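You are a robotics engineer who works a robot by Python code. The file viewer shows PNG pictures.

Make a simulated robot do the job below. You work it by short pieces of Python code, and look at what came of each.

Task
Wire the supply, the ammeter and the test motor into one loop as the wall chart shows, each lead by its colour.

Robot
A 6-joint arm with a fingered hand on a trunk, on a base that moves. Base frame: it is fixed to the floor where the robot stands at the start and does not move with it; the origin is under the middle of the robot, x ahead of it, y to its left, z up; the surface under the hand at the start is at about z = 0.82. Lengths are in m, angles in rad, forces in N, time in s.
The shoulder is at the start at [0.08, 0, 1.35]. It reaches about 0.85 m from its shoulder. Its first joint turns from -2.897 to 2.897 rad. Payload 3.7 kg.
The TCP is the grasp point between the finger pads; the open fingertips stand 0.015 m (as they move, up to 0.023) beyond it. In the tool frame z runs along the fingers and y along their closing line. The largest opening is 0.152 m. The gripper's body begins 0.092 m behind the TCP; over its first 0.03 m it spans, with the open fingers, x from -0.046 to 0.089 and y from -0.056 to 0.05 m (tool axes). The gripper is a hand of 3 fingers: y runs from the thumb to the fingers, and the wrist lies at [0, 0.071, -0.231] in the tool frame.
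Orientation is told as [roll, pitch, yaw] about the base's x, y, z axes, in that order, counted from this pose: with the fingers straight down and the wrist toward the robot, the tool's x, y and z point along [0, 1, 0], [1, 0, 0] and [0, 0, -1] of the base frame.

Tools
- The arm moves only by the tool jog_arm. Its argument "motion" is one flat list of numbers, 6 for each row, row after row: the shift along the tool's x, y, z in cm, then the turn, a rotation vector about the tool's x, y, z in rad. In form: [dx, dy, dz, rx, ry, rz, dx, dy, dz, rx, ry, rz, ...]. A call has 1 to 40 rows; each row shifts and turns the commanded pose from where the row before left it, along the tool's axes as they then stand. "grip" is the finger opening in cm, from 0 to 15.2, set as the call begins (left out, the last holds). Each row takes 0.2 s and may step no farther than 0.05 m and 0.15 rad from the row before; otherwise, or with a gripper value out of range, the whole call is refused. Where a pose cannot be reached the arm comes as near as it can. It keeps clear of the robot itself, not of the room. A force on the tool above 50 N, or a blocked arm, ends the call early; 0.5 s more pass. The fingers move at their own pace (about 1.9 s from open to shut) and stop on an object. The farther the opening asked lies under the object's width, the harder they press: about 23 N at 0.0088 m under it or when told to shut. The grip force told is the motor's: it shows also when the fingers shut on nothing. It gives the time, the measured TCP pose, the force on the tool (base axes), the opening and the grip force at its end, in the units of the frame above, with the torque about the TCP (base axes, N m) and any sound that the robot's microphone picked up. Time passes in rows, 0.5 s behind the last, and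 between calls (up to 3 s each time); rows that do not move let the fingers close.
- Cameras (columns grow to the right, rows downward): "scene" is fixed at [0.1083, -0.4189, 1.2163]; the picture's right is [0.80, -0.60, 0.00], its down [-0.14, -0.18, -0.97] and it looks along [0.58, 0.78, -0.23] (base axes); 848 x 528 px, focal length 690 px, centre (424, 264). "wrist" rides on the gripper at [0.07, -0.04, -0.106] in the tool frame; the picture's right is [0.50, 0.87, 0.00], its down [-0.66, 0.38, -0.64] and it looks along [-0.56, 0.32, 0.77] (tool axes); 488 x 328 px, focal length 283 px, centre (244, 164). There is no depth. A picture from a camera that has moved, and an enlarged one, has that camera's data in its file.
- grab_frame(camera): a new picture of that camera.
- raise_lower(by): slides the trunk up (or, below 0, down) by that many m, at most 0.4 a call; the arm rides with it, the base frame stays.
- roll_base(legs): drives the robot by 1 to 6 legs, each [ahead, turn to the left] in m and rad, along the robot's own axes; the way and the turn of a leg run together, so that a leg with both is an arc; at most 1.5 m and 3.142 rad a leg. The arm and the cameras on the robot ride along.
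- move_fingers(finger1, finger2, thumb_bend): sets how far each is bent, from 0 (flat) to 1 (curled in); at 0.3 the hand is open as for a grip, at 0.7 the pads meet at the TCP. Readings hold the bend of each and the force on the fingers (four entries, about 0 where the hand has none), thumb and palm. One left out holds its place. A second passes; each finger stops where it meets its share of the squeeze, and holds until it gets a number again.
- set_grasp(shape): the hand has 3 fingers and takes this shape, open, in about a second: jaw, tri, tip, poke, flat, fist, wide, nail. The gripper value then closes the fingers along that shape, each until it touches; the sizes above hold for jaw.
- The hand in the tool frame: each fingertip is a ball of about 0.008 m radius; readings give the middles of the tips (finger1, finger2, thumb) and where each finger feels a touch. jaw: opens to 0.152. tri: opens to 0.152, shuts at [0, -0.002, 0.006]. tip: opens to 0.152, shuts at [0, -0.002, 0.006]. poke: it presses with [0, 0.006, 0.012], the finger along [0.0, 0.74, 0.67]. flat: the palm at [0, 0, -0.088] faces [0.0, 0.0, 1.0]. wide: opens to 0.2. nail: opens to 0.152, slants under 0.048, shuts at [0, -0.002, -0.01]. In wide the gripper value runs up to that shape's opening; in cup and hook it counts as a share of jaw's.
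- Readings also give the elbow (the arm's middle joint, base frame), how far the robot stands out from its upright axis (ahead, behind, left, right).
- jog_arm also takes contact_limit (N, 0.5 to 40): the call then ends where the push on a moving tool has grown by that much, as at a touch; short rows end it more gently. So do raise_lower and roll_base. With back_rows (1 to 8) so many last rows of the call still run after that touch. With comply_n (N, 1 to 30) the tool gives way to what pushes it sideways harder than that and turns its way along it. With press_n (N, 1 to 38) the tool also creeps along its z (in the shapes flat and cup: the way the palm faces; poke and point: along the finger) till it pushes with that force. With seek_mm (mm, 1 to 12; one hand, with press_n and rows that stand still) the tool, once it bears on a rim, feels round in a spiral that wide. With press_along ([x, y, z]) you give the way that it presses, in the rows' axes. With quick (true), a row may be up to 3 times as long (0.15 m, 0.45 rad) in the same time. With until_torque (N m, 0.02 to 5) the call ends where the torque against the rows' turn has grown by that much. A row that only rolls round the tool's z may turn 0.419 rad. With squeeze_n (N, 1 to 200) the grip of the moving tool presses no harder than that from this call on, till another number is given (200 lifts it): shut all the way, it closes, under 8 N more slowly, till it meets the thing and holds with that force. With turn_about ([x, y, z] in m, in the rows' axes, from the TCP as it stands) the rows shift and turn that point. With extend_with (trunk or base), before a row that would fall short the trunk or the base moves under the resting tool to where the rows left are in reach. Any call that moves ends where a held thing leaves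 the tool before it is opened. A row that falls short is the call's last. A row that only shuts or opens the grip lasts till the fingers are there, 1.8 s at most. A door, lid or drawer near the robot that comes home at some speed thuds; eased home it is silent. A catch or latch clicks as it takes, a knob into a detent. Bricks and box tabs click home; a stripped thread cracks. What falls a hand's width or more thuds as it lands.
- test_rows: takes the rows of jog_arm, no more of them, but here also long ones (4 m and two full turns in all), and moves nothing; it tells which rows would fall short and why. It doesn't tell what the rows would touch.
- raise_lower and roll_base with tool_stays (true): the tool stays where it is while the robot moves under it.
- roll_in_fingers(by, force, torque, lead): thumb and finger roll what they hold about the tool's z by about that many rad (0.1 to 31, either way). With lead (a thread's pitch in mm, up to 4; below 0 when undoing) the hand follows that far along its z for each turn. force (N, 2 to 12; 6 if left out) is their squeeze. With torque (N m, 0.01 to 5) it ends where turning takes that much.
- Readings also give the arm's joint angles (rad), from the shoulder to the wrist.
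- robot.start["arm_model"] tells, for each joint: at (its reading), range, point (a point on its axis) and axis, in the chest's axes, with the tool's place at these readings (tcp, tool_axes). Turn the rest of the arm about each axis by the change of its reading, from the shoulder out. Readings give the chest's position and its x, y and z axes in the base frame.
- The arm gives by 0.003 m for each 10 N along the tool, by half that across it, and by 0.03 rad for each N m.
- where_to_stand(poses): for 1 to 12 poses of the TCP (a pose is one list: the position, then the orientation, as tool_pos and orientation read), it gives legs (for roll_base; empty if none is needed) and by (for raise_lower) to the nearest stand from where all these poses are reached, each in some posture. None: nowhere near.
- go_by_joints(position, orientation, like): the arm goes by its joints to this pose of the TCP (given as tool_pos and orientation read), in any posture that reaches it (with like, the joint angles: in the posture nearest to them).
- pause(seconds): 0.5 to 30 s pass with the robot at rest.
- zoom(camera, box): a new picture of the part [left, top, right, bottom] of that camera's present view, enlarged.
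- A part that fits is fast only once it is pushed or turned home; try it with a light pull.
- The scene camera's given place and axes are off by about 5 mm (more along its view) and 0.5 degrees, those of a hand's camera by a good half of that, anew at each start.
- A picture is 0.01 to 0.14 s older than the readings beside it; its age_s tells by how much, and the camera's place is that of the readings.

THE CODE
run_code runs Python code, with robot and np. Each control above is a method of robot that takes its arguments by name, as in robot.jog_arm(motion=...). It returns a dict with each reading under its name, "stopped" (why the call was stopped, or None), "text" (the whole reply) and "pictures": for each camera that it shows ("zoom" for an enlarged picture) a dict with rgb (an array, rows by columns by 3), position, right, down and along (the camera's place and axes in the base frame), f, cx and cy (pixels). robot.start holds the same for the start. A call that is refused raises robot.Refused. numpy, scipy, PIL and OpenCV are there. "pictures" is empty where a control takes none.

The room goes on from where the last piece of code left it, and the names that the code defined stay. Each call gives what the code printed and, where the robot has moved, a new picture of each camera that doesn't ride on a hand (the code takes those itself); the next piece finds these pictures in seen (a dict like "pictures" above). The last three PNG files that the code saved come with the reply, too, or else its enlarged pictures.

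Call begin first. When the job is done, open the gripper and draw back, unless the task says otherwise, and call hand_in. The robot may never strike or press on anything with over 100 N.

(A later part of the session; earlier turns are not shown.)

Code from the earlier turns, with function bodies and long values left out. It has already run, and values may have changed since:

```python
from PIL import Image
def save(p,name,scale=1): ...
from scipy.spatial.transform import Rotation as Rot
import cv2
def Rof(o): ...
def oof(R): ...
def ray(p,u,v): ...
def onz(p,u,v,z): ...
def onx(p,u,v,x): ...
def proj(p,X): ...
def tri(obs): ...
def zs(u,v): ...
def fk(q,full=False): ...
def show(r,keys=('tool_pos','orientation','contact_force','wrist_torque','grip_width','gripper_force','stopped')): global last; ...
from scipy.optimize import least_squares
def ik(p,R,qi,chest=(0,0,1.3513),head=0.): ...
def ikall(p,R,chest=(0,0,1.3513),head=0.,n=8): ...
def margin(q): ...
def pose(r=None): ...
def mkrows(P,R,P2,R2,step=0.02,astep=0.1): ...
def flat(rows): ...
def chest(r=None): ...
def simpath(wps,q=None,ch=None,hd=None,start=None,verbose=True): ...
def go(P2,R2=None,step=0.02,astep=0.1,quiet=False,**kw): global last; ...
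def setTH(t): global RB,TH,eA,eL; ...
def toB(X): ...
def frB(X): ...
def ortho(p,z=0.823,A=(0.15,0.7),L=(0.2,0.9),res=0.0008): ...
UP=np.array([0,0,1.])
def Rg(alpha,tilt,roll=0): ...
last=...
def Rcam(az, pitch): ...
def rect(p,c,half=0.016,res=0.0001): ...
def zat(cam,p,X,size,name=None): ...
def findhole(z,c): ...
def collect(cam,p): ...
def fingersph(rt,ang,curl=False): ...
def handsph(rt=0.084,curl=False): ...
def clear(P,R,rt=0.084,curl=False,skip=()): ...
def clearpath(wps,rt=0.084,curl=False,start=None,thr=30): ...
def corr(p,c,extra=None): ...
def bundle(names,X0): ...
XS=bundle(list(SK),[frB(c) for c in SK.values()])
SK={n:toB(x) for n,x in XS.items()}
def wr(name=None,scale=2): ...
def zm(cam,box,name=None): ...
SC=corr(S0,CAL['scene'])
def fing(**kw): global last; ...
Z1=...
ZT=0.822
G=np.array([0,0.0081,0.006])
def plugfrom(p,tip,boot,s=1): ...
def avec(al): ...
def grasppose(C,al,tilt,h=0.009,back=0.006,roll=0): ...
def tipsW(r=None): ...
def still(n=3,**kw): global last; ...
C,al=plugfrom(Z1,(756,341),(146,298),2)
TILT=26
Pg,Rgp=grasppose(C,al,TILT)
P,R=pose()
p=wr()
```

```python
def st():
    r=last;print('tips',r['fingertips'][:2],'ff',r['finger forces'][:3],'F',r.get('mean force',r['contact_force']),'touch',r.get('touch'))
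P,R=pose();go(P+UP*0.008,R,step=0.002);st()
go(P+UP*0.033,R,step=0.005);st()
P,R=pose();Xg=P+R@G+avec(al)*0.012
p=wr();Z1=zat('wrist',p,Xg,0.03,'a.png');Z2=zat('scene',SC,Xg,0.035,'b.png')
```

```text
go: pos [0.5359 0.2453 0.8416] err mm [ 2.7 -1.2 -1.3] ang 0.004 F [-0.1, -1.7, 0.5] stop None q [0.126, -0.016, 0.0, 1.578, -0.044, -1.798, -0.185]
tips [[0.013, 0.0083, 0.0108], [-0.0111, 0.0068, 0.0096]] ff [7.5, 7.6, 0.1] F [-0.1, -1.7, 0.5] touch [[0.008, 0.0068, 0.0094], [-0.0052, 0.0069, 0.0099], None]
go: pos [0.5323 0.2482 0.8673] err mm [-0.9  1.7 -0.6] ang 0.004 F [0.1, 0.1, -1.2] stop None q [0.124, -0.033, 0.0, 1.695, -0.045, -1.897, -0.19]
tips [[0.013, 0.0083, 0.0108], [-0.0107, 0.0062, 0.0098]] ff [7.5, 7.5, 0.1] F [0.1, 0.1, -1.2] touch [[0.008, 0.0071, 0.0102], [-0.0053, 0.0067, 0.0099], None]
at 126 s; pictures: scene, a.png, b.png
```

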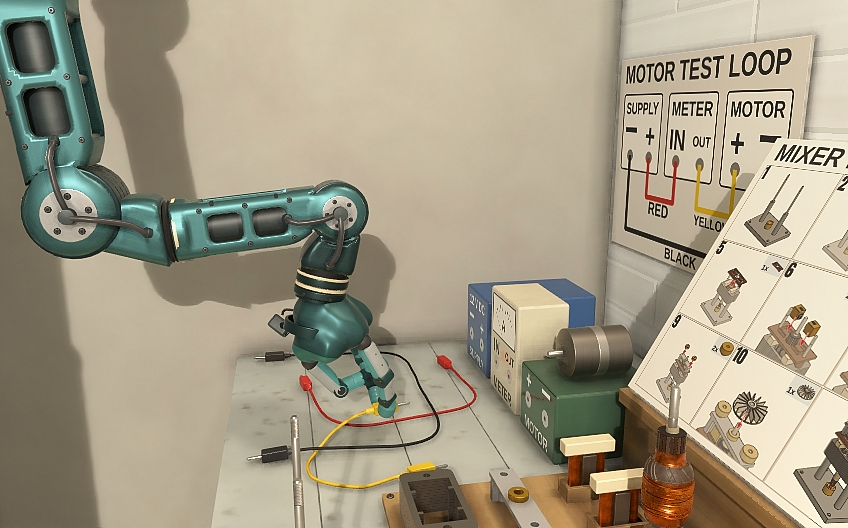

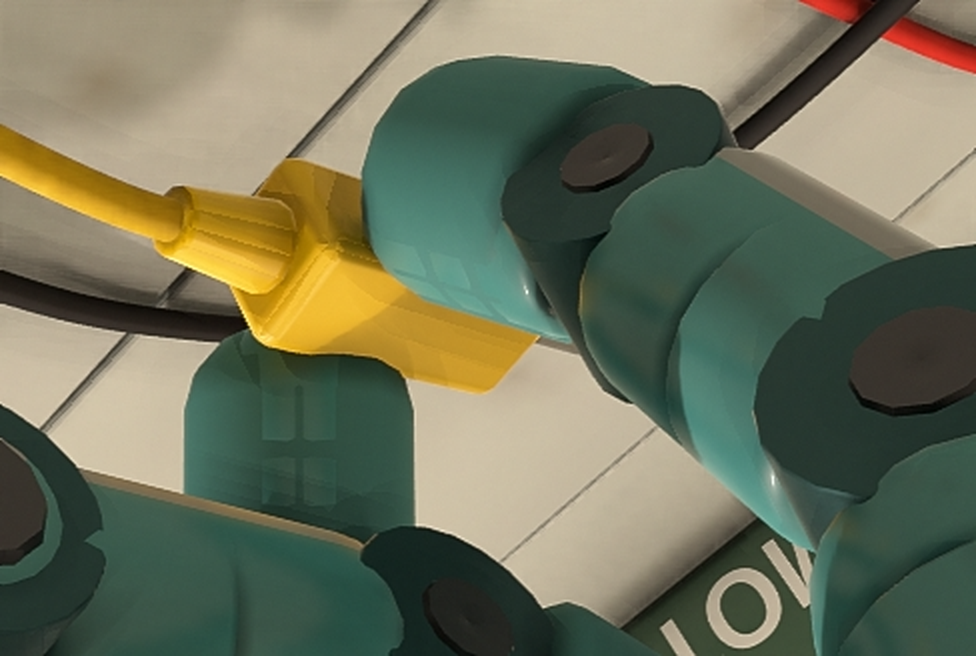

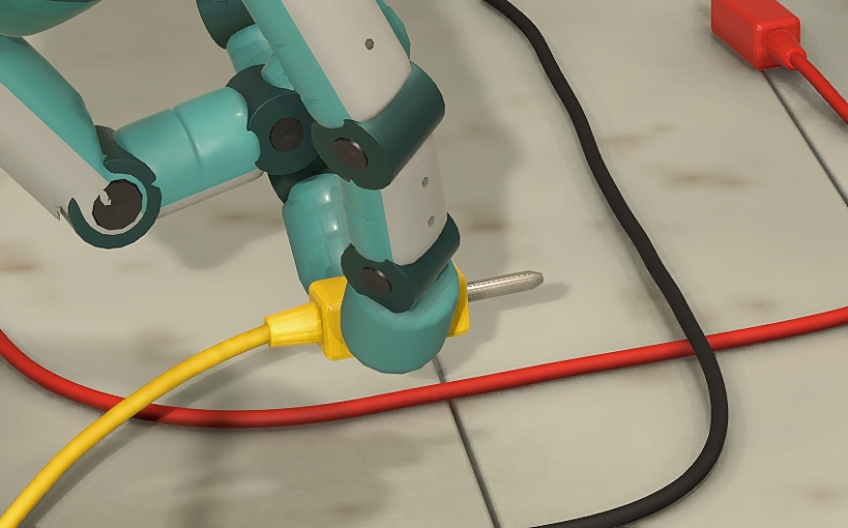

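```python
e=0.0057;l=0.0146
PM={'boot':[-0.025,0,0],'tip':[0.033,0,0],'RLT':[-l,e,e],'RRT':[-l,-e,e],'FLT':[l,e,e],'FRT':[l,-e,e],'RLB':[-l,e,-e],'RRB':[-l,-e,-e],'FLB':[l,e,-e],'FRB':[l,-e,-e]}
def plugfit(obs,C0,Rp0,prior=0.3):
    def res(x):
        Rp=Rp0@Rot.from_rotvec(x[3:]).as_matrix();out=[]
        for p,n,u,v in obs:
            X=C0+x[:3]+Rp@np.array(PM[n]);d=(X-p['position'])@p['along']
            out+=list((proj(p,X)-[u,v])/p['f']*d/0.0003)
        return np.r_[out,x[3:]/prior]
    s=least_squares(res,np.zeros(6),x_scale=0.001);x=s.x
    Rp=Rp0@Rot.from_rotvec(x[3:]).as_matrix();C=C0+x[:3]
    print('res mm',{(n+('w' if p['f']<1800 else 's')):np.round(r*0.3,1).tolist() for (p,n,u,v),r in zip(obs,s.fun[:-3].reshape(-1,2))})
    a=RB@Rp[:,0];print('centre',toB(C),'tip',toB(C+Rp@PM['tip']),'yaw',round(np.degrees(np.arctan2(a[1],a[0])),1),'pitch',round(np.degrees(np.arcsin(a[2])),1),'roll',round(np.degrees(np.arcsin(Rp[2,1])),1))
    return C,Rp
def Rplug(al): a=avec(al);return np.array([a,np.cross(UP,a),UP]).T
def overlay(p,C,Rp,name,scale=None,extra=()):
    scale=scale or (2 if p['rgb'].shape[1]<600 else 1)
    im=cv2.resize(p['rgb'].astype('uint8'),None,fx=scale,fy=scale,interpolation=cv2.INTER_CUBIC)
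    def pp(x): return tuple(int(round(t)) for t in (proj(p,x)*scale-0.5)*16)
    cs=[np.array([i*0.015,j*0.006,k*0.006]) for i in(-1,1) for j in(-1,1) for k in(-1,1)]
    for i in range(8):
        for j in range(i):
            if np.sum(cs[i]!=cs[j])==1: cv2.line(im,pp(C+Rp@cs[i]),pp(C+Rp@cs[j]),(255,0,255),1,cv2.LINE_AA,4)
    cv2.line(im,pp(C+Rp@PM['boot']),pp(C+Rp@PM['tip']),(0,255,255),1,cv2.LINE_AA,4)
    for x in extra: cv2.circle(im,pp(x),48,(0,255,0),1,cv2.LINE_AA,4)
    Image.fromarray(im).save(name)
def W(p,**k): return [(p,n,u/2,v/2) for n,(u,v) in k.items()]
def S(p,**k): return [(p,n,u,v) for n,(u,v) in k.items()]
Cp,Rp=plugfit(W(Z1,boot=(170,220),RLT=(325,248),RRT=(260,348),FRT=(487,394),RLB=(288,158))+S(Z2,boot=(267,333),tip=(544,277),RLT=(309,284),RRB=(329,361),FRB=(469,332)),Xg,Rplug(al))
overlay(Z1,Cp,Rp,'a.png');overlay(Z2,Cp,Rp,'b.png')
P,R=pose();cT=R.T@(Cp-P);RT=R.T@Rp;print(cT,RT)
```

```text
res mm {'bootw': [-0.5, 0.1], 'RLTw': [-0.1, -0.2], 'RRTw': [-1.0, -0.7], 'FRTw': [-0.3, -0.5], 'RLBw': [-1.0, -0.4], 'boots': [0.5, -0.8], 'tips': [0.8, -0.3], 'RLTs': [0.3, -0.6], 'RRBs': [0.2, -0.6], 'FRBs': [0.4, -0.3]}
centre [0.3921 0.4509 0.8587] tip [0.4247 0.4561 0.86  ] yaw 8.9 pitch 2.2 roll 1.7
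[-0.0018  0.009   0.0141] [[-0.0495  0.9984 -0.0284]
 [ 0.9115  0.0568  0.4075]
 [ 0.4084 -0.0057 -0.9128]]
at 126 s; pictures: a.png, b.png
```

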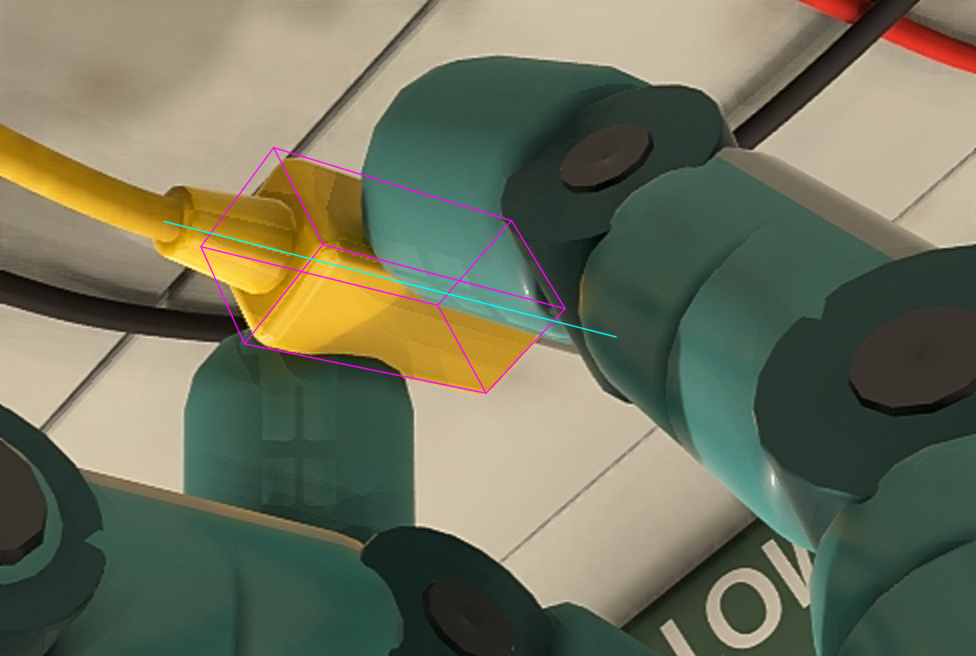

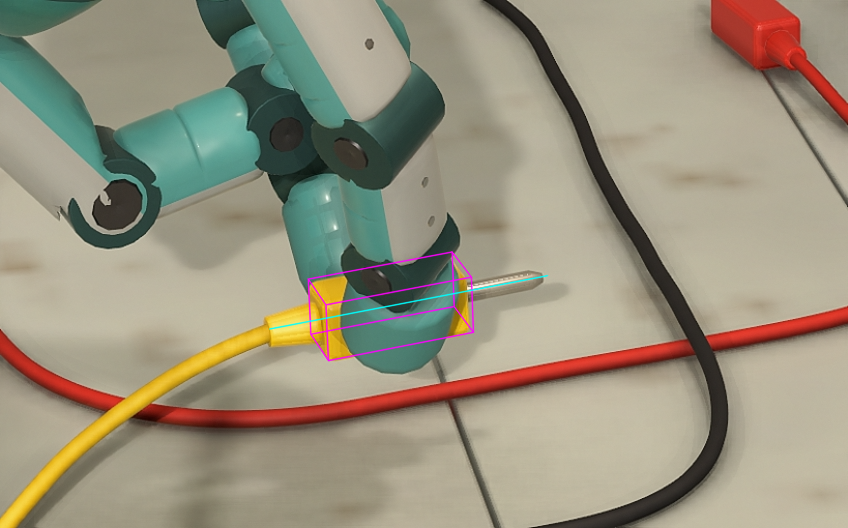

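```python
def inspose(sock,gap,roll=0,off=(0,0),pitch=0):
    Rt=Rot.from_rotvec(-eL*np.radians(pitch)).as_matrix()@Rot.from_rotvec(eA*np.radians(roll)).as_matrix()@Rplug(0)
    R=Rt@RT.T;tip=XS[sock]-eA*gap+eL*off[0]+UP*off[1]
    return tip-R@(cT+RT@PM['tip']),R
sock='OUT'
wps=[inspose(sock,0.06,off=(0,0.008)),inspose(sock,0.012)]
w,m,q=simpath(wps+[inspose(sock,-0.018)]);c=clearpath(wps+[inspose(sock,-0.018)],0.014,True)
if w<0.01:
    for v in wps: go(*v,step=0.01,astep=0.05);st()
    P,R=pose();Xg=P+R@cT
    p=wr('c.png');Z1=zat('wrist',p,Xg+eA*0.008,0.03);Z2=zat('scene',SC,Xg+eA*0.015,0.035)
    overlay(Z1,Xg,R@RT,'a.png',extra=[XS[sock]]);overlay(Z2,Xg,R@RT,'b.png',extra=[XS[sock]])
```

```text
q [-0.03  0.26  0.    1.39  0.01 -1.93  0.14] err 0.0 margin 0.08 jump 0.12
  q [-0.01  0.42  0.    1.1   0.   -1.81  0.11] err 0.0 margin 0.08 jump 0.15
  q [ 0.    0.54  0.    0.89  0.   -1.72  0.1 ] err 0.0 margin 0.08 jump 0.21
  clear {'meter': (8, 'f2_3'), 'mbox': (13, 'f2_2'), 'motor': (26, 'f2_2')}
go: pos [0.627  0.2562 0.8848] err mm [ 1.4 -0.7  0.7] ang 0.005 F [-0.3, 0.4, -0.3] stop None q [-0.03, 0.257, 0.0, 1.396, 0.009, -1.937, 0.14]
tips [[0.013, 0.0083, 0.0108], [-0.0107, 0.0062, 0.0098]] ff [7.5, 7.5, 0.0] F [-0.3, 0.4, -0.3] touch [[0.0075, 0.007, 0.0094], [-0.0043, 0.0072, 0.01], None]
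go: pos [0.668  0.2357 0.8747] err mm [-1.1 -0.9 -1.4] ang 0.006 F [0.5, -0.1, -0.2] stop None q [-0.009, 0.41, 0.0, 1.122, 0.0, -1.808, 0.115]
tips [[0.0127, 0.0075, 0.0106], [-0.0107, 0.0062, 0.0098]] ff [7.5, 7.5, 0.1] F [0.5, -0.1, -0.2] touch [[0.0078, 0.0073, 0.0093], [-0.0042, 0.0075, 0.0098], None]
at 130 s; pictures: scene, c.png, a.png, b.png
```

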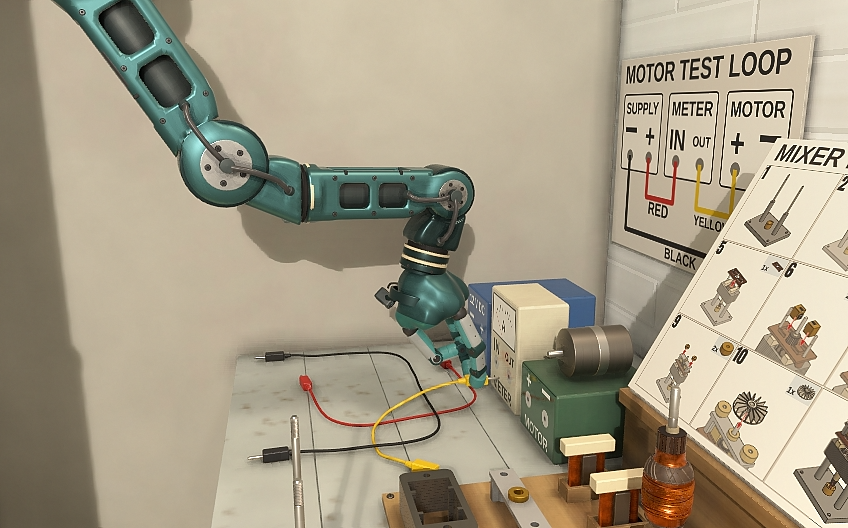

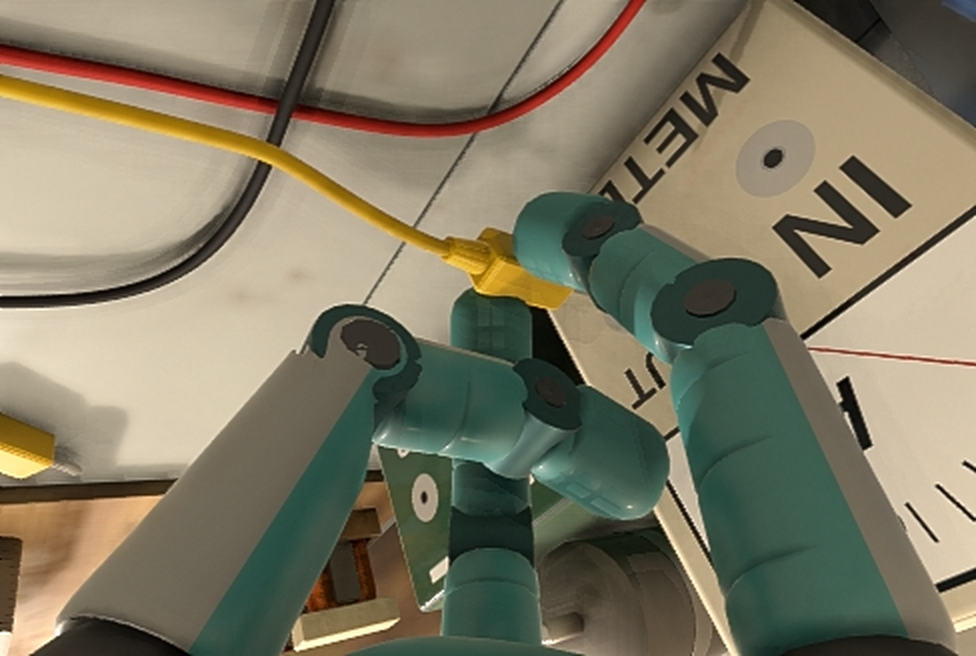

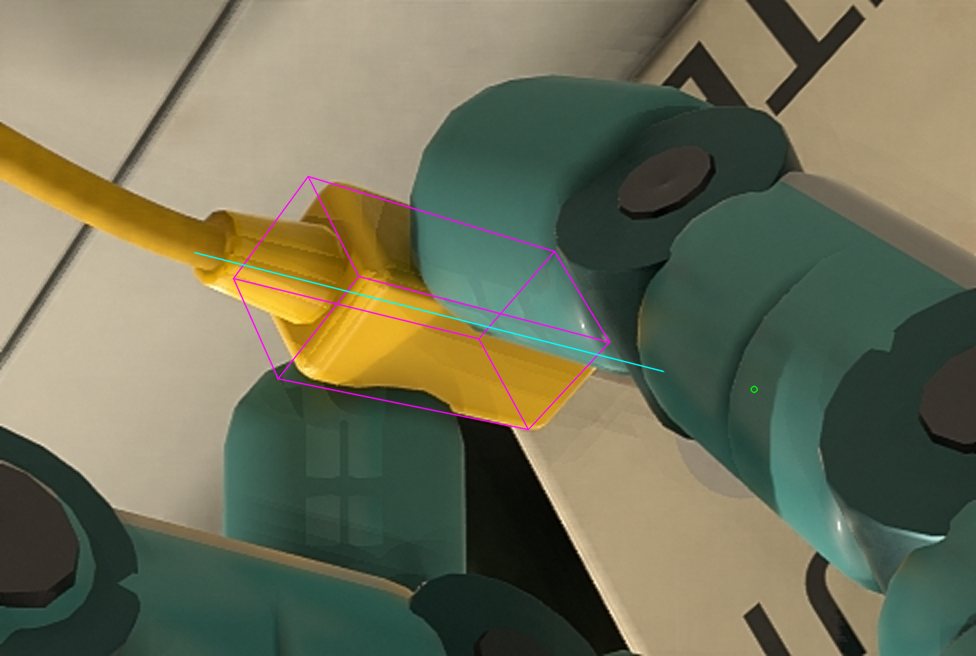

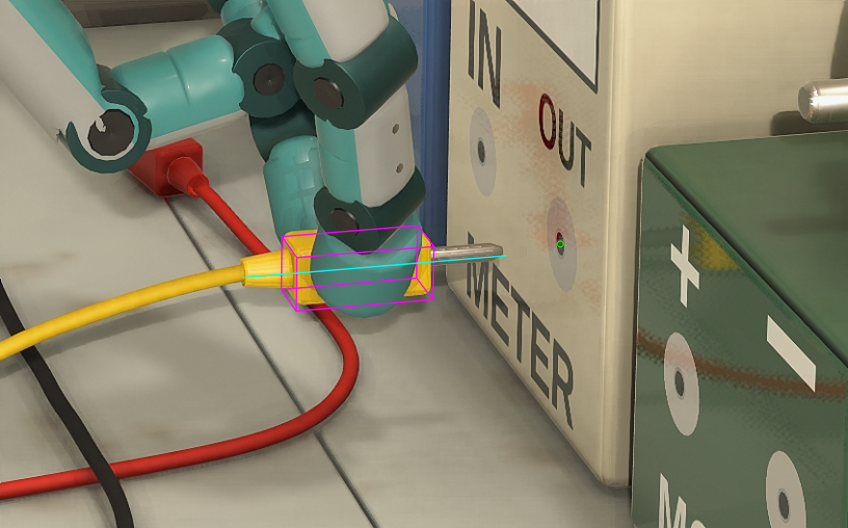

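```python
def sockcheck(p):
    for n,c in SK.items():
        u,v=proj(p,XS[n])
        if not(8<u<480 and 8<v<320) or (XS[n]-p['position'])@p['along']<0.02: continue
        z=zat('wrist',p,XS[n],0.02);uv=findhole(z,c)
        if uv is not None:
            o,d=ray(z,*uv);X=o+d*((XS[n]-o)@eA)/(d@eA);print(n,'seen - map (mm)',np.round(toB(X-XS[n])*1000,2))
sockcheck(p)
Cp,Rp=plugfit(W(Z1,boot=(213,246),RLT=(372,277),RRT=(303,378),FRT=(540,432),RLB=(330,182))+S(Z2,boot=(244,272),tip=(504,250),RLT=(282,232),RRB=(297,305),FRB=(432,293)),Xg,R@RT)
overlay(Z1,Cp,Rp,'a.png',extra=[XS[sock]]);overlay(Z2,Cp,Rp,'b.png',extra=[XS[sock]])
P,R=pose();cT=R.T@(Cp-P);RT=R.T@Rp;print(cT,RT,SK[sock])
zm('scene',[340,390,470,490],'c.png')
```

```text
M- seen - map (mm) [-0.   -1.62  0.66]
IN seen - map (mm) [-0.   -1.26  0.67]
res mm {'bootw': [-0.3, 0.2], 'RLTw': [0.2, -0.1], 'RRTw': [-0.6, -0.4], 'FRTw': [-0.2, -0.4], 'RLBw': [-0.3, -0.1], 'boots': [-0.1, -0.1], 'tips': [0.6, -0.1], 'RLTs': [0.5, 0.1], 'RRBs': [0.1, -0.4], 'FRBs': [-0.2, -0.3]}
centre [0.5204 0.4953 0.8666] tip [0.5534 0.4949 0.867 ] yaw -0.7 pitch 0.6 roll -0.3
[-0.0008  0.0098  0.0133] [[-0.0609  0.9978 -0.0262]
 [ 0.9132  0.0663  0.402 ]
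 [ 0.4029  0.0005 -0.9153]] [0.5657 0.4957 0.8669]
at 130 s; pictures: a.png, b.png, c.png
```

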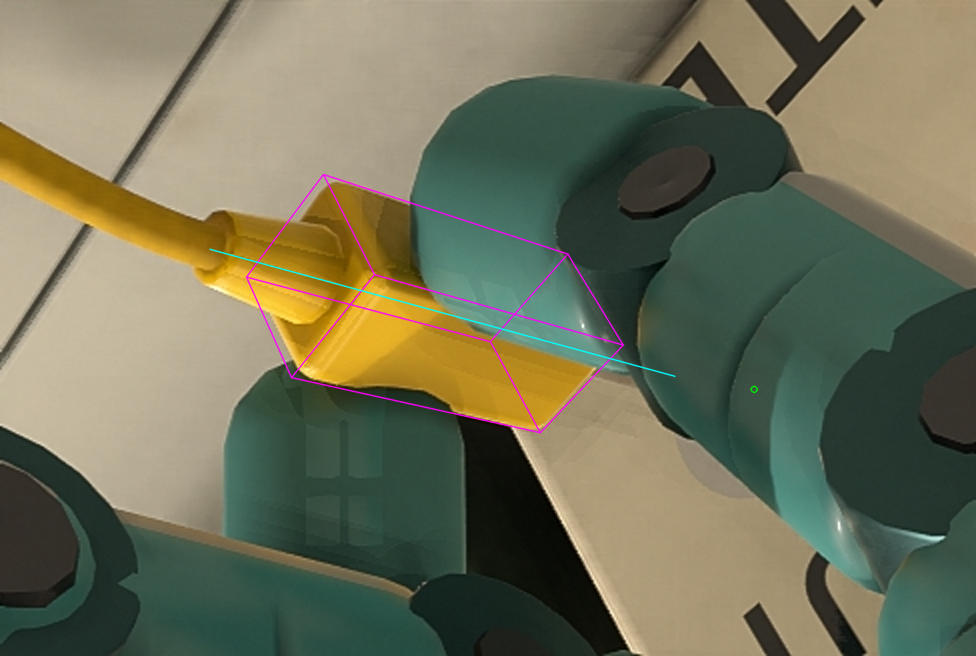

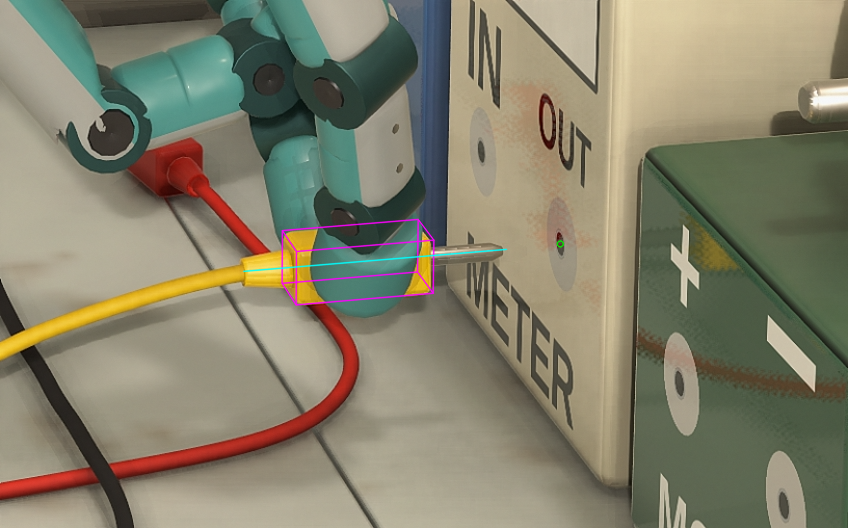

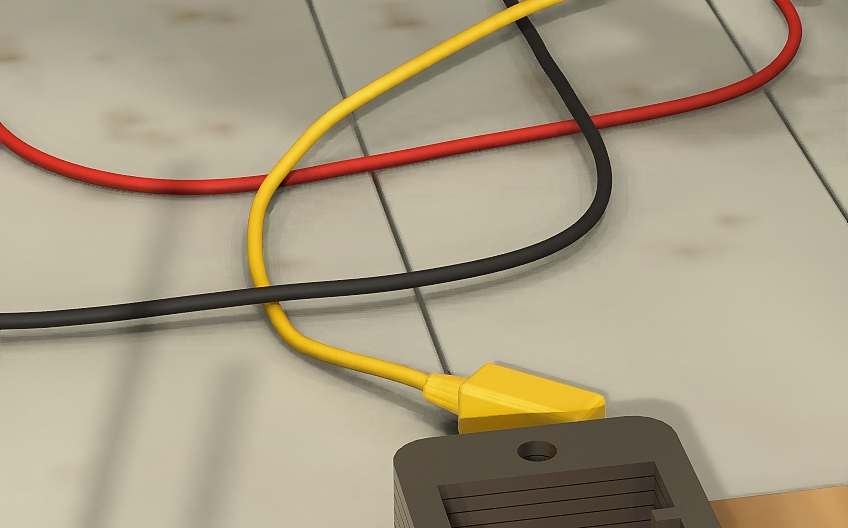

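```python
def rel(dB,step=0.002,quiet=False,**kw):
    P,R=pose();return go(P+frB(dB),R,step=step,quiet=True,**kw)
def tipnow():
    P,R=pose();return toB(P+R@(cT+RT@PM['tip']))
def rep(sock):
    r=last;print('tip-sock mm',np.round((tipnow()-SK[sock])*1000,1),'F_B',np.round(toB(r.get('mean force',r['contact_force'])),1),'ff',r['finger forces'][:2],'tips',r['fingertips'][:2],'stop',r['stopped'],[l for l in r['text'].split('\n') if 'sound' in l or 'heard' in l or 'click' in l])
def look(sock,name,size=0.022,back=0.015): return zat('scene',SC,XS[sock]-eA*back,size,name)
rel([0.0105,-0.0003,0.0002],contact_limit=3);rep(sock);look(sock,'a.png')
rel([0.007,0,0],step=0.001,contact_limit=3);rep(sock);look(sock,'b.png')
```

```text
tip-sock mm [-1.7 -0.6  0.5] F_B [ 0.   1.1 -0.3] ff [7.4, 7.6] tips [[0.0127, 0.0075, 0.0106], [-0.0107, 0.0062, 0.0098]] stop None []
tip-sock mm [ 3.6 -0.4 -0.5] F_B [ 0.3  0.4 -0.5] ff [7.7, 7.6] tips [[0.0137, 0.0073, 0.0108], [-0.0107, 0.0062, 0.0098]] stop None []
at 133 s; pictures: scene, a.png, b.png
```

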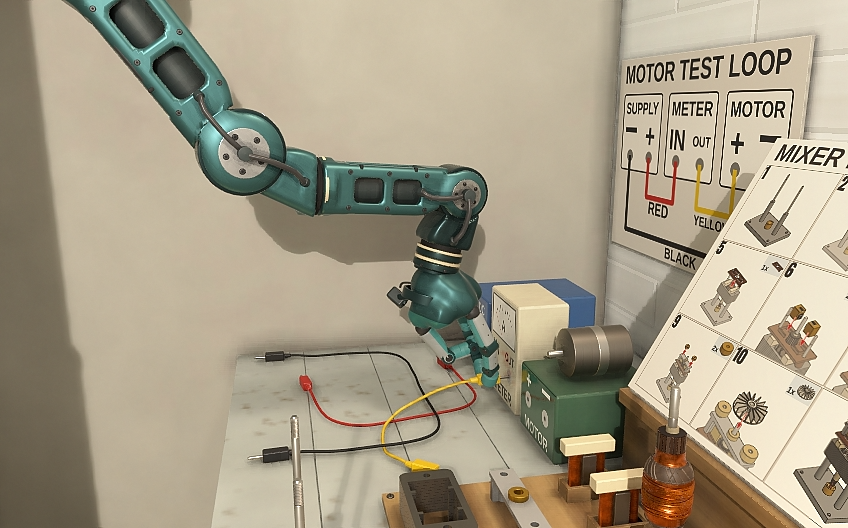

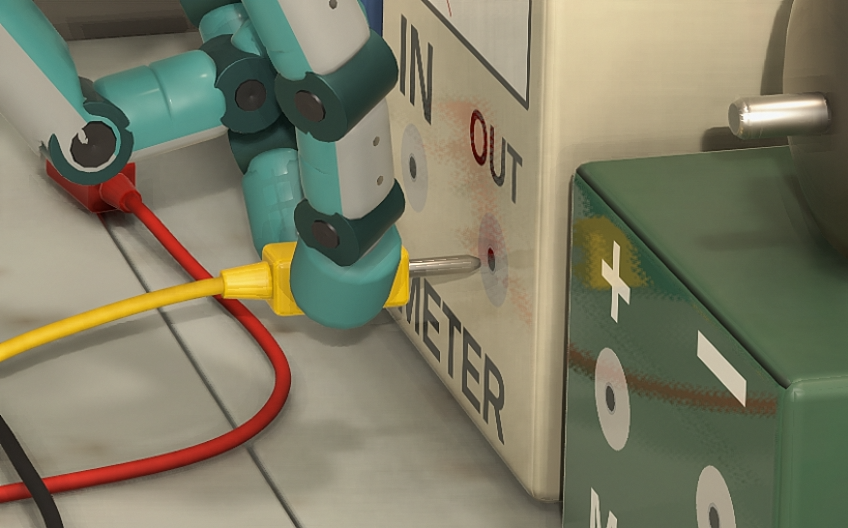

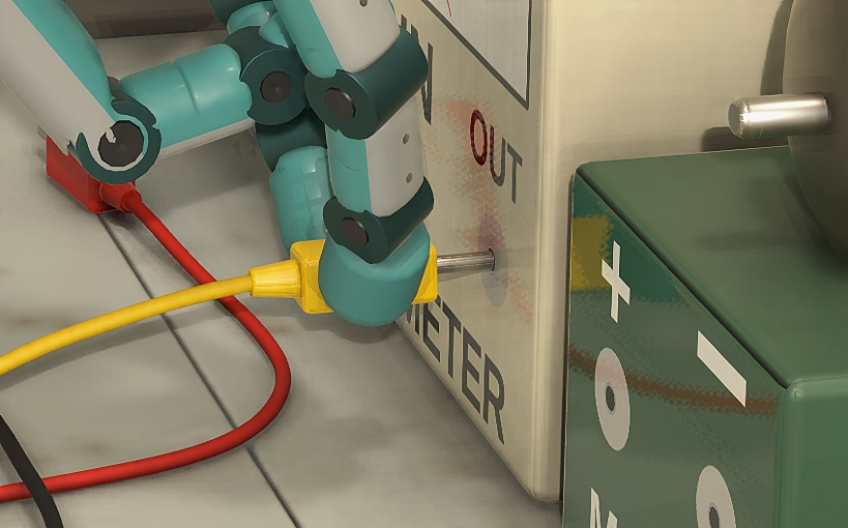

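```python
for i in range(6):
    rel([0.003,0,0],step=0.001,contact_limit=6);still(3);rep(sock)
    if toB(last['mean force'])[0]<-8 or tipnow()[0]-SK[sock][0]>0.0195: break
look(sock,'a.png');print(last['text'])
```

```text
tip-sock mm [ 6.3  0.3 -0.4] F_B [-2.8 -0.1  0.4] ff [8.5, 8.8] tips [[0.0137, 0.0073, 0.0108], [-0.0107, 0.0062, 0.0098]] stop None []
tip-sock mm [ 7.5 -0.1 -0.2] F_B [-5.1 -0.5  0.5] ff [8.9, 9.7] tips [[0.0137, 0.0073, 0.0108], [-0.0107, 0.0062, 0.0098]] stop None []
tip-sock mm [12.   0.2  1.2] F_B [-4.2 -0.7  0.3] ff [8.8, 9.9] tips [[0.0137, 0.0073, 0.0108], [-0.0107, 0.0062, 0.0098]] stop None []
tip-sock mm [11.5  0.9  0.4] F_B [-6.9 -1.6  1.2] ff [8.9, 11.0] tips [[0.0137, 0.0073, 0.0108], [-0.0107, 0.0062, 0.0098]] stop None []
tip-sock mm [13.9 -1.   0.8] F_B [-9.4 -1.4  1.3] ff [9.8, 11.9] tips [[0.0137, 0.0073, 0.0108], [-0.0101, 0.0055, 0.0094]] stop None []
clock: 141.2
tool_pos: [0.6917, 0.2244, 0.8759]
orientation: [-0.035, -0.415, -0.373]
contact_force: [-9.3, 1.6, 2.1]
mean force: [-9.09, 2.72, 1.28]
wrist_torque: [0.0, 0.05, 0.02]
grip_width: 0.0418
gripper_force: 10.9
shape: fingers
bend: [0.64, 0.67, 1.0]
finger forces: [9.8, 11.9, 0.0, 0.0, 0.0, 0.0]
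fingertips: [[0.0137, 0.0073, 0.0108], [-0.0101, 0.0055, 0.0094], [0.0003, 0.0293, -0.0399]]
touch: [[0.0077, 0.007, 0.0098], [-0.0053, 0.0059, 0.0095], -]
joint angles: [0.0, 0.531, 0.0, 0.913, -0.002, -1.73, 0.108]
elbow: [0.4257, 0.3146, 1.1828]
joints allow a turn about the tool's z of: [2.793, -2.967]
trunk travel left (down, up): [-0.819, 0.021]
robot x, y, heading: [0.1534, 0.3953, -0.286]
stands out: [0.592, 0.268, 0.304, 0.304]
chest position: [0.152, 0.3946, 1.4579]
chest axes: [[0.9594, -0.2819, 0.0018], [0.2819, 0.9594, 0.0], [-0.0018, 0.0005, 1.0]]
at 141 s; pictures: scene, a.png
```

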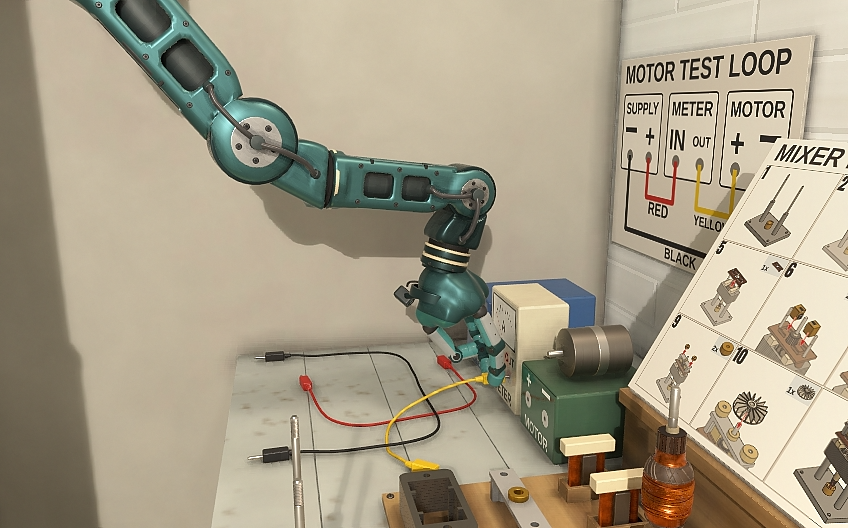

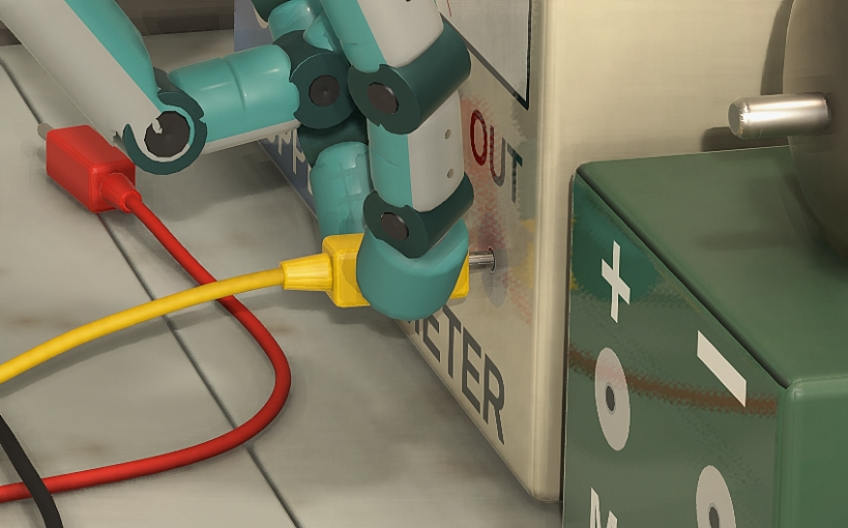

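```python
ims=[]
def crop(sock):
    z=zm('scene',np.r_[proj(SC,XS[sock])+[-70,-40],proj(SC,XS[sock])+[58,40]]);u,v=proj(z,XS[sock]).astype(int);return z['rgb'][v-80:v+80,u-300:u+60].astype('uint8')
for i in range(6):
    rel([0.002,-0.0002,0.0001],step=0.001,contact_limit=8);still(3);rep(sock);ims.append(crop(sock))
    if toB(last['mean force'])[0]<-15: break
def sheet(ims,name,cols=2):
    ims=list(ims)
    while len(ims)%cols: ims.append(ims[0]*0)
    Image.fromarray(np.vstack([np.hstack(ims[i:i+cols]) for i in range(0,len(ims),cols)])).save(name)
sheet(ims,'a.png')
```

```text
tip-sock mm [15.6  0.6  0.5] F_B [-10.8  -1.3   1.6] ff [10.4, 12.1] tips [[0.0137, 0.0073, 0.0108], [-0.0101, 0.0055, 0.0094]] stop None []
tip-sock mm [16.2 -1.8  0.2] F_B [-11.7  -2.2   1.7] ff [10.4, 13.2] tips [[0.0137, 0.0073, 0.0108], [-0.0101, 0.0055, 0.0094]] stop None []
tip-sock mm [17.5 -0.8 -0.6] F_B [-11.9  -2.4   1. ] ff [10.5, 13.2] tips [[0.0137, 0.0073, 0.0108], [-0.0101, 0.0055, 0.0094]] stop None []
tip-sock mm [21.7 -0.3  2.1] F_B [-9.2 -1.4  1. ] ff [9.7, 11.6] tips [[0.0137, 0.0073, 0.0108], [-0.0101, 0.0055, 0.0094]] stop None []
tip-sock mm [22.  -1.2  1. ] F_B [-11.3  -1.2   1.8] ff [10.7, 12.5] tips [[0.0137, 0.0073, 0.0108], [-0.0101, 0.0055, 0.0094]] stop None []
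tip-sock mm [23.  -1.8  0.2] F_B [-11.9  -1.9   2.4] ff [10.5, 13.2] tips [[0.0137, 0.0073, 0.0108], [-0.0101, 0.0055, 0.0094]] stop None []
at 151 s; pictures: scene, a.png
```

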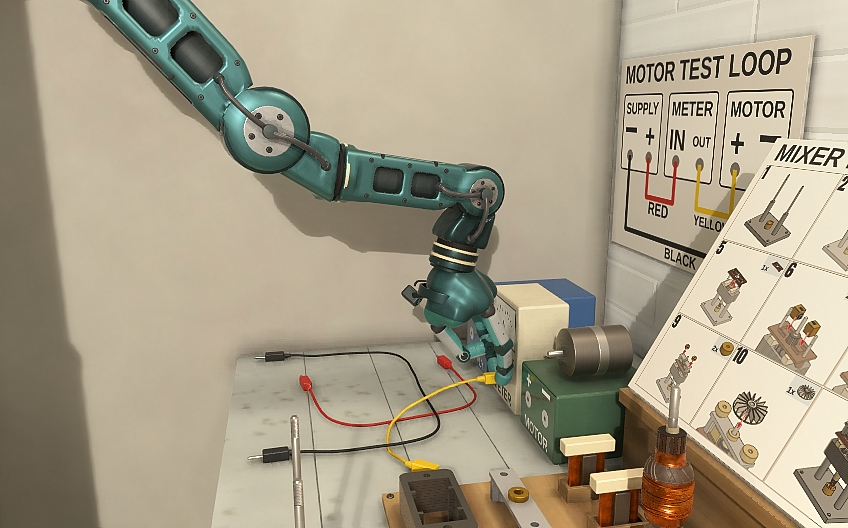

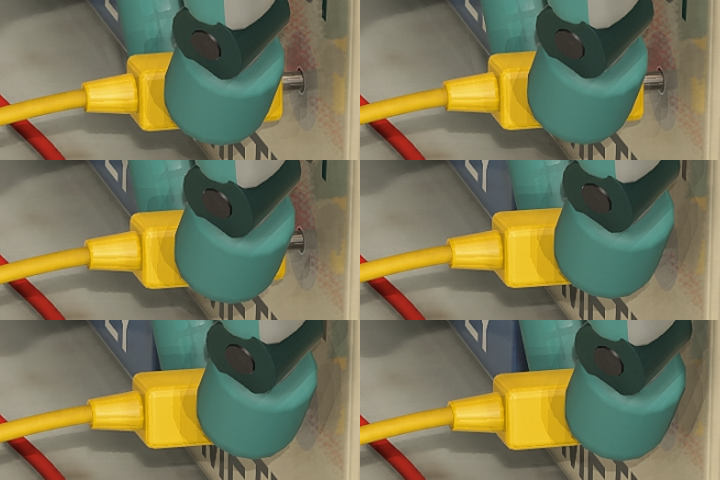

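```python
for i in range(4):
    F=toB(last['mean force'])
    if abs(F[0])<2: break
    rel([F[0]*0.00022,0,0],step=0.001);still(3);rep(sock)
fing(finger1=0.62,finger2=0.62)
rel([-0.022,0,0.0],step=0.004,contact_limit=4);rep(sock)
rel([0,0,0.012],step=0.004,contact_limit=4)
Z2=look(sock,'a.png');p=wr();Z1=zat('wrist',p,XS[sock]-eA*0.02,0.03,'b.png')
```

```text
tip-sock mm [24.1 -2.7  1.6] F_B [-8.1 -1.4 -0.5] ff [9.6, 11.3] tips [[0.0137, 0.0073, 0.0108], [-0.0101, 0.0055, 0.0094]] stop None []
tip-sock mm [24.  -2.6  1.8] F_B [-6.3 -1.8  0.1] ff [8.8, 10.8] tips [[0.0137, 0.0073, 0.0108], [-0.0101, 0.0055, 0.0094]] stop None []
tip-sock mm [23.8 -2.6  1.8] F_B [-4.6 -1.  -0.2] ff [8.9, 10.0] tips [[0.0137, 0.0073, 0.0108], [-0.0101, 0.0055, 0.0094]] stop None []
tip-sock mm [21.9 -1.9  2.6] F_B [-2.6 -1.  -0.8] ff [8.0, 9.1] tips [[0.0137, 0.0073, 0.0108], [-0.0101, 0.0055, 0.0094]] stop None []
bend [0.62, 0.61, 1.0] tips [[0.0195, 0.0105, 0.0083], [-0.0207, 0.012, 0.0072], [0.0003, 0.0293, -0.0399]] ff [0.0, 0.2, 0.0, 0.0, 0.0, 0.1] F [0.7, 0.8, -1.0] w 0.04
tip-sock mm [ 3.2 -0.1  2.8] F_B [ 0.4 -0.1  0.2] ff [0.1, 0.0] tips [[0.0202, 0.0123, 0.0057], [-0.02, 0.0109, 0.0064]] stop None []
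at 161 s; pictures: scene, a.png, b.png
```

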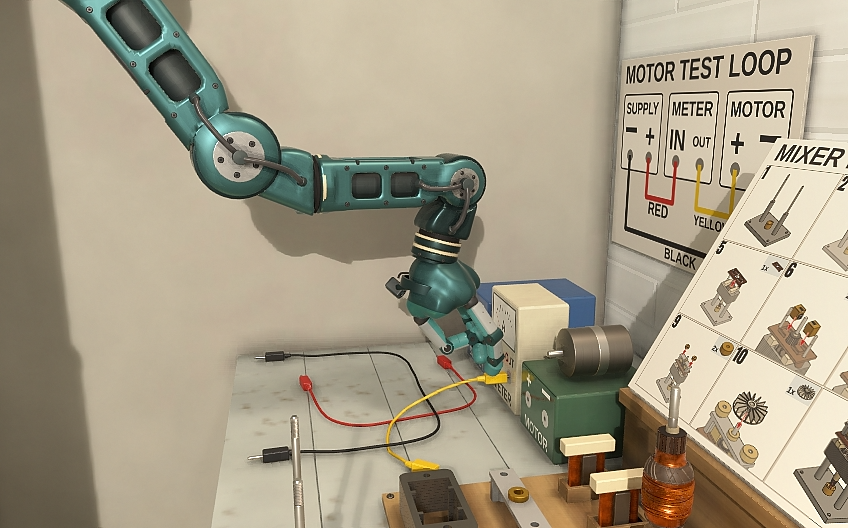

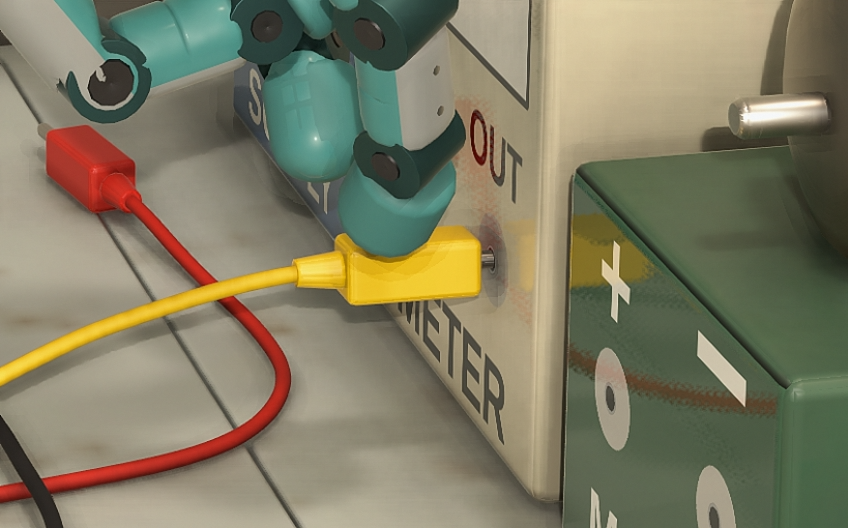

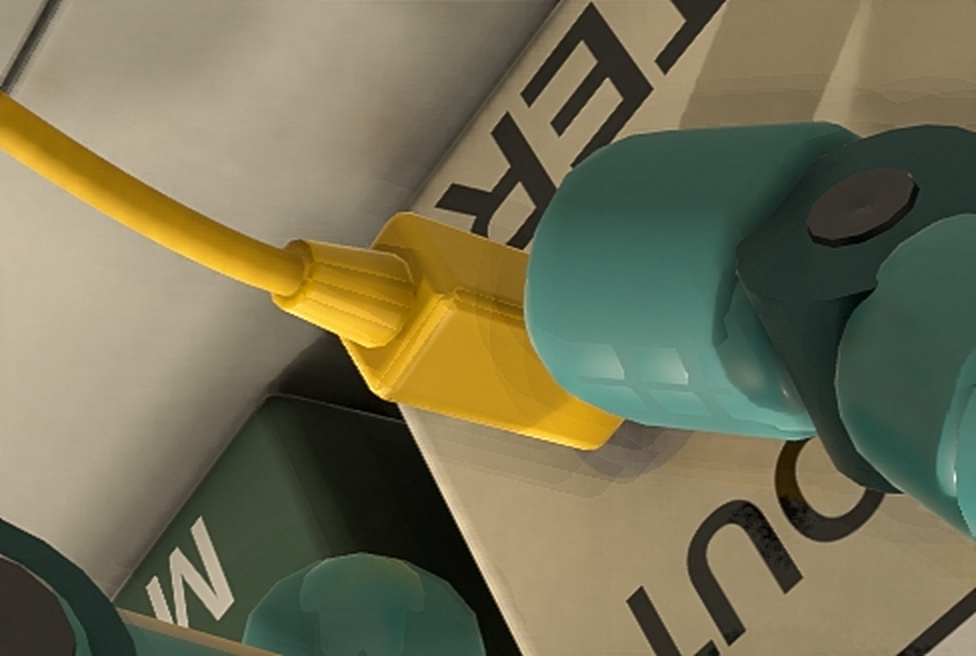

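```python
Cp,Rp=plugfit(W(Z1,boot=(289,273),RLT=(452,292),RRT=(381,398),FRT=(597,451),RLB=(404,211))+S(Z2,boot=(296,273),RLT=(334,236),RRB=(349,305),FRB=(481,295),FRT=(481,238)),XS[sock]-eA*0.02,Rplug(0))
print('gap mm',(SK[sock][0]-toB(Cp)[0]-0.015)*1000)
GF=np.array([0,0.0062,0.006])
def forkpose(sock,dA,tilt=26,roll=0,dz=0,dL=0):
    R=Rg(0,tilt,roll);return XS[sock]+eA*dA+UP*dz+eL*dL-R@GF,R
go(*forkpose(sock,-0.049,dz=0.012),step=0.005)
go(*forkpose(sock,-0.049),step=0.003,contact_limit=3)
fing(finger1=0.68,finger2=0.68);still(2);print(tipsW()-SK[sock])
Z2=look(sock,'a.png');p=wr();Z1=zat('wrist',p,XS[sock]-eA*0.035,0.03,'b.png')
```

```text
res mm {'bootw': [0.1, -0.2], 'RLTw': [-0.4, -0.1], 'RRTw': [-0.7, -0.6], 'FRTw': [0.1, -0.1], 'RLBw': [-0.8, -0.2], 'boots': [0.1, -0.3], 'RLTs': [0.5, -0.4], 'RRBs': [0.3, -0.6], 'FRBs': [0.2, -0.7], 'FRTs': [0.3, 0.6]}
centre [0.5471 0.4957 0.8676] tip [0.5801 0.4952 0.8678] yaw -0.9 pitch 0.3 roll -3.3
gap mm 3.5531515267414187
go: pos [0.6708 0.2334 0.8809] err mm [ 0.6 -1.2 -0.7] ang 0.003 F [0.4, -0.1, -0.3] stop None q [0.007, 0.391, 0.0, 1.175, 0.037, -1.808, 0.147]
go: pos [0.6696 0.236  0.8702] err mm [-0.6  1.4  0.6] ang 0.002 F [0.2, -0.1, -0.2] stop None q [0.005, 0.394, 0.0, 1.126, 0.037, -1.765, 0.147]
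bend [0.68, 0.68, 1.0] tips [[0.0106, 0.0055, 0.0061], [-0.0105, 0.0063, 0.0058], [0.0003, 0.0293, -0.0399]] ff [0.0, 0.0, 0.1, 0.0, 0.0, 0.1] F [-0.2, 0.2, 0.5] w 0.038
[[-0.0508  0.0116  0.0003]
 [-0.0502 -0.0095  0.0009]
 [-0.0509  0.0013  0.0544]]
at 165 s; pictures: scene, a.png, b.png
```

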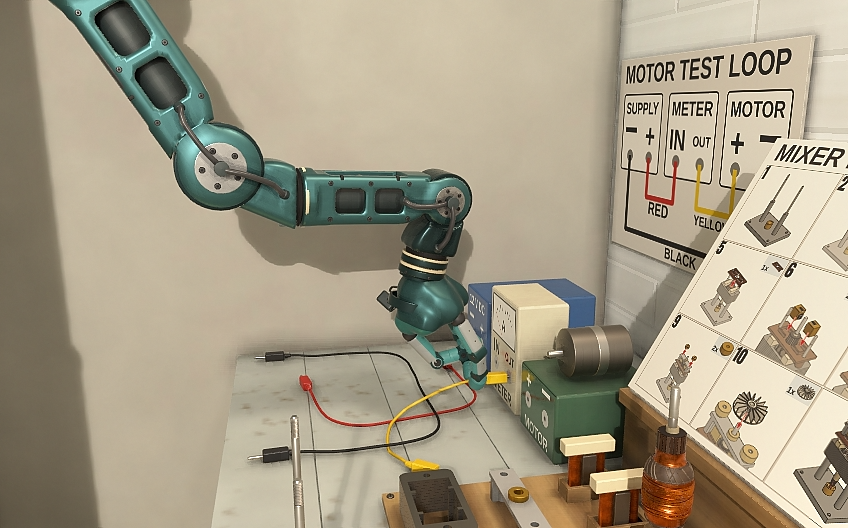

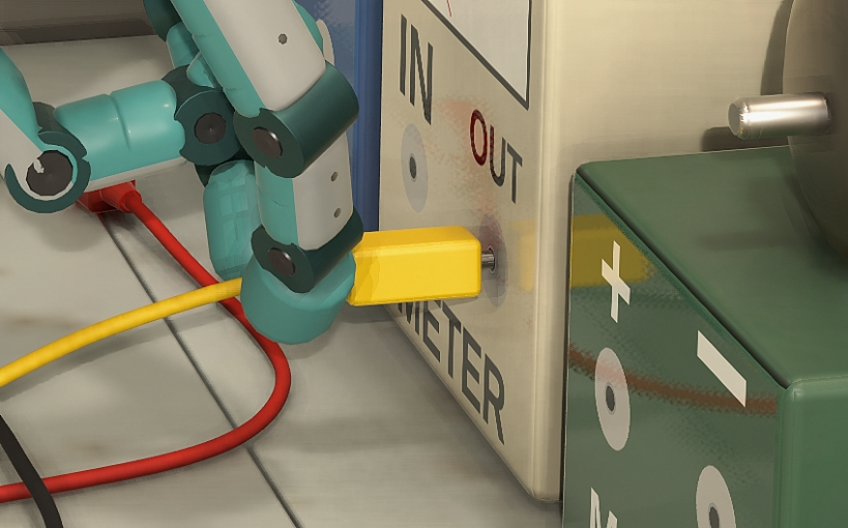

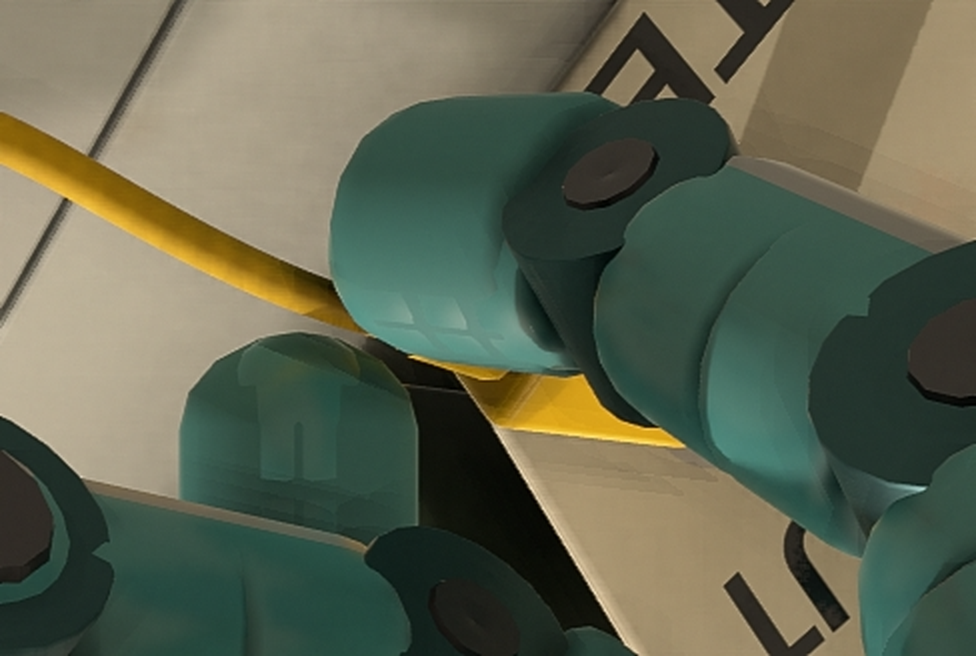

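```python
def forkrep(sock):
    r=last;t=(tipsW()[:2]-SK[sock])*1000
    print('tips mm',np.round(t.mean(0),1),'sep',round(t[0,1]-t[1,1],1),'F_B',np.round(toB(r.get('mean force',r['contact_force'])),1),'ff',r['finger forces'][:2],'stop',r['stopped'],[l for l in r['text'].split('\n') if 'sound' in l or 'heard' in l or 'click' in l])
rel([0.008,-0.0007,0],step=0.001,contact_limit=3);forkrep(sock)
ims=[]
for i in range(10):
    rel([0.002,0,0],step=0.001);forkrep(sock) if 'click' in last['text'] or 'sound' in last['text'] else None
    still(3);forkrep(sock);ims.append(crop(sock))
    if toB(last['mean force'])[0]<-20: break
sheet(ims,'a.png')
```

```text
tips mm [-43.    0.1   1.3] sep 21.7 F_B [0.8 0.5 0.1] ff [0.5, 0.1] stop None []
tips mm [-39.4  -1.8   1. ] sep 20.5 F_B [0.  0.7 0.2] ff [1.6, 0.5] stop None []
go: pos [0.6782 0.2295 0.8708] err mm [-1.9  0.8  0. ] ang 0.0 F [-0.8, 2.6, 0.7] stop stopped in row 2: the held thing left the tool; the commanded pose is now the measured one q [0.009, 0.429, 0.0, 1.07, 0.037, -1.742, 0.141]
tips mm [-38.3  -1.6  -0.1] sep 20.4 F_B [-0.6  0.7  0.7] ff [1.1, 0.2] stop None []
tips mm [-38.7  -0.1   2. ] sep 21.1 F_B [-2.1  0.6 -0.1] ff [3.1, 1.6] stop None []
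tips mm [-38.5  -0.2   1.8] sep 21.1 F_B [-3.6  0.8  0.2] ff [4.1, 2.1] stop None []
tips mm [-38.7   0.1  -1.1] sep 20.1 F_B [-7.1  2.   1.1] ff [7.1, 4.1] stop None []
tips mm [-38.4   0.2  -1.1] sep 20.1 F_B [-9.3  2.4  0.3] ff [8.7, 5.5] stop None []
tips mm [-38.3   0.3  -1.2] sep 20.1 F_B [-11.1   1.3  -0.1] ff [8.9, 6.7] stop None []
tips mm [-34.   -0.6   1. ] sep 21.4 F_B [-9.6  1.1  0.6] ff [8.2, 3.6] stop None []
tips mm [-33.9  -0.5   0.8] sep 21.4 F_B [-12.1   1.2   1.5] ff [9.4, 4.8] stop None []
tips mm [-30.8  -0.8   0.7] sep 23.6 F_B [-12.7   3.4   0.3] ff [13.5, 4.3] stop None []
at 183 s; pictures: scene, a.png
```

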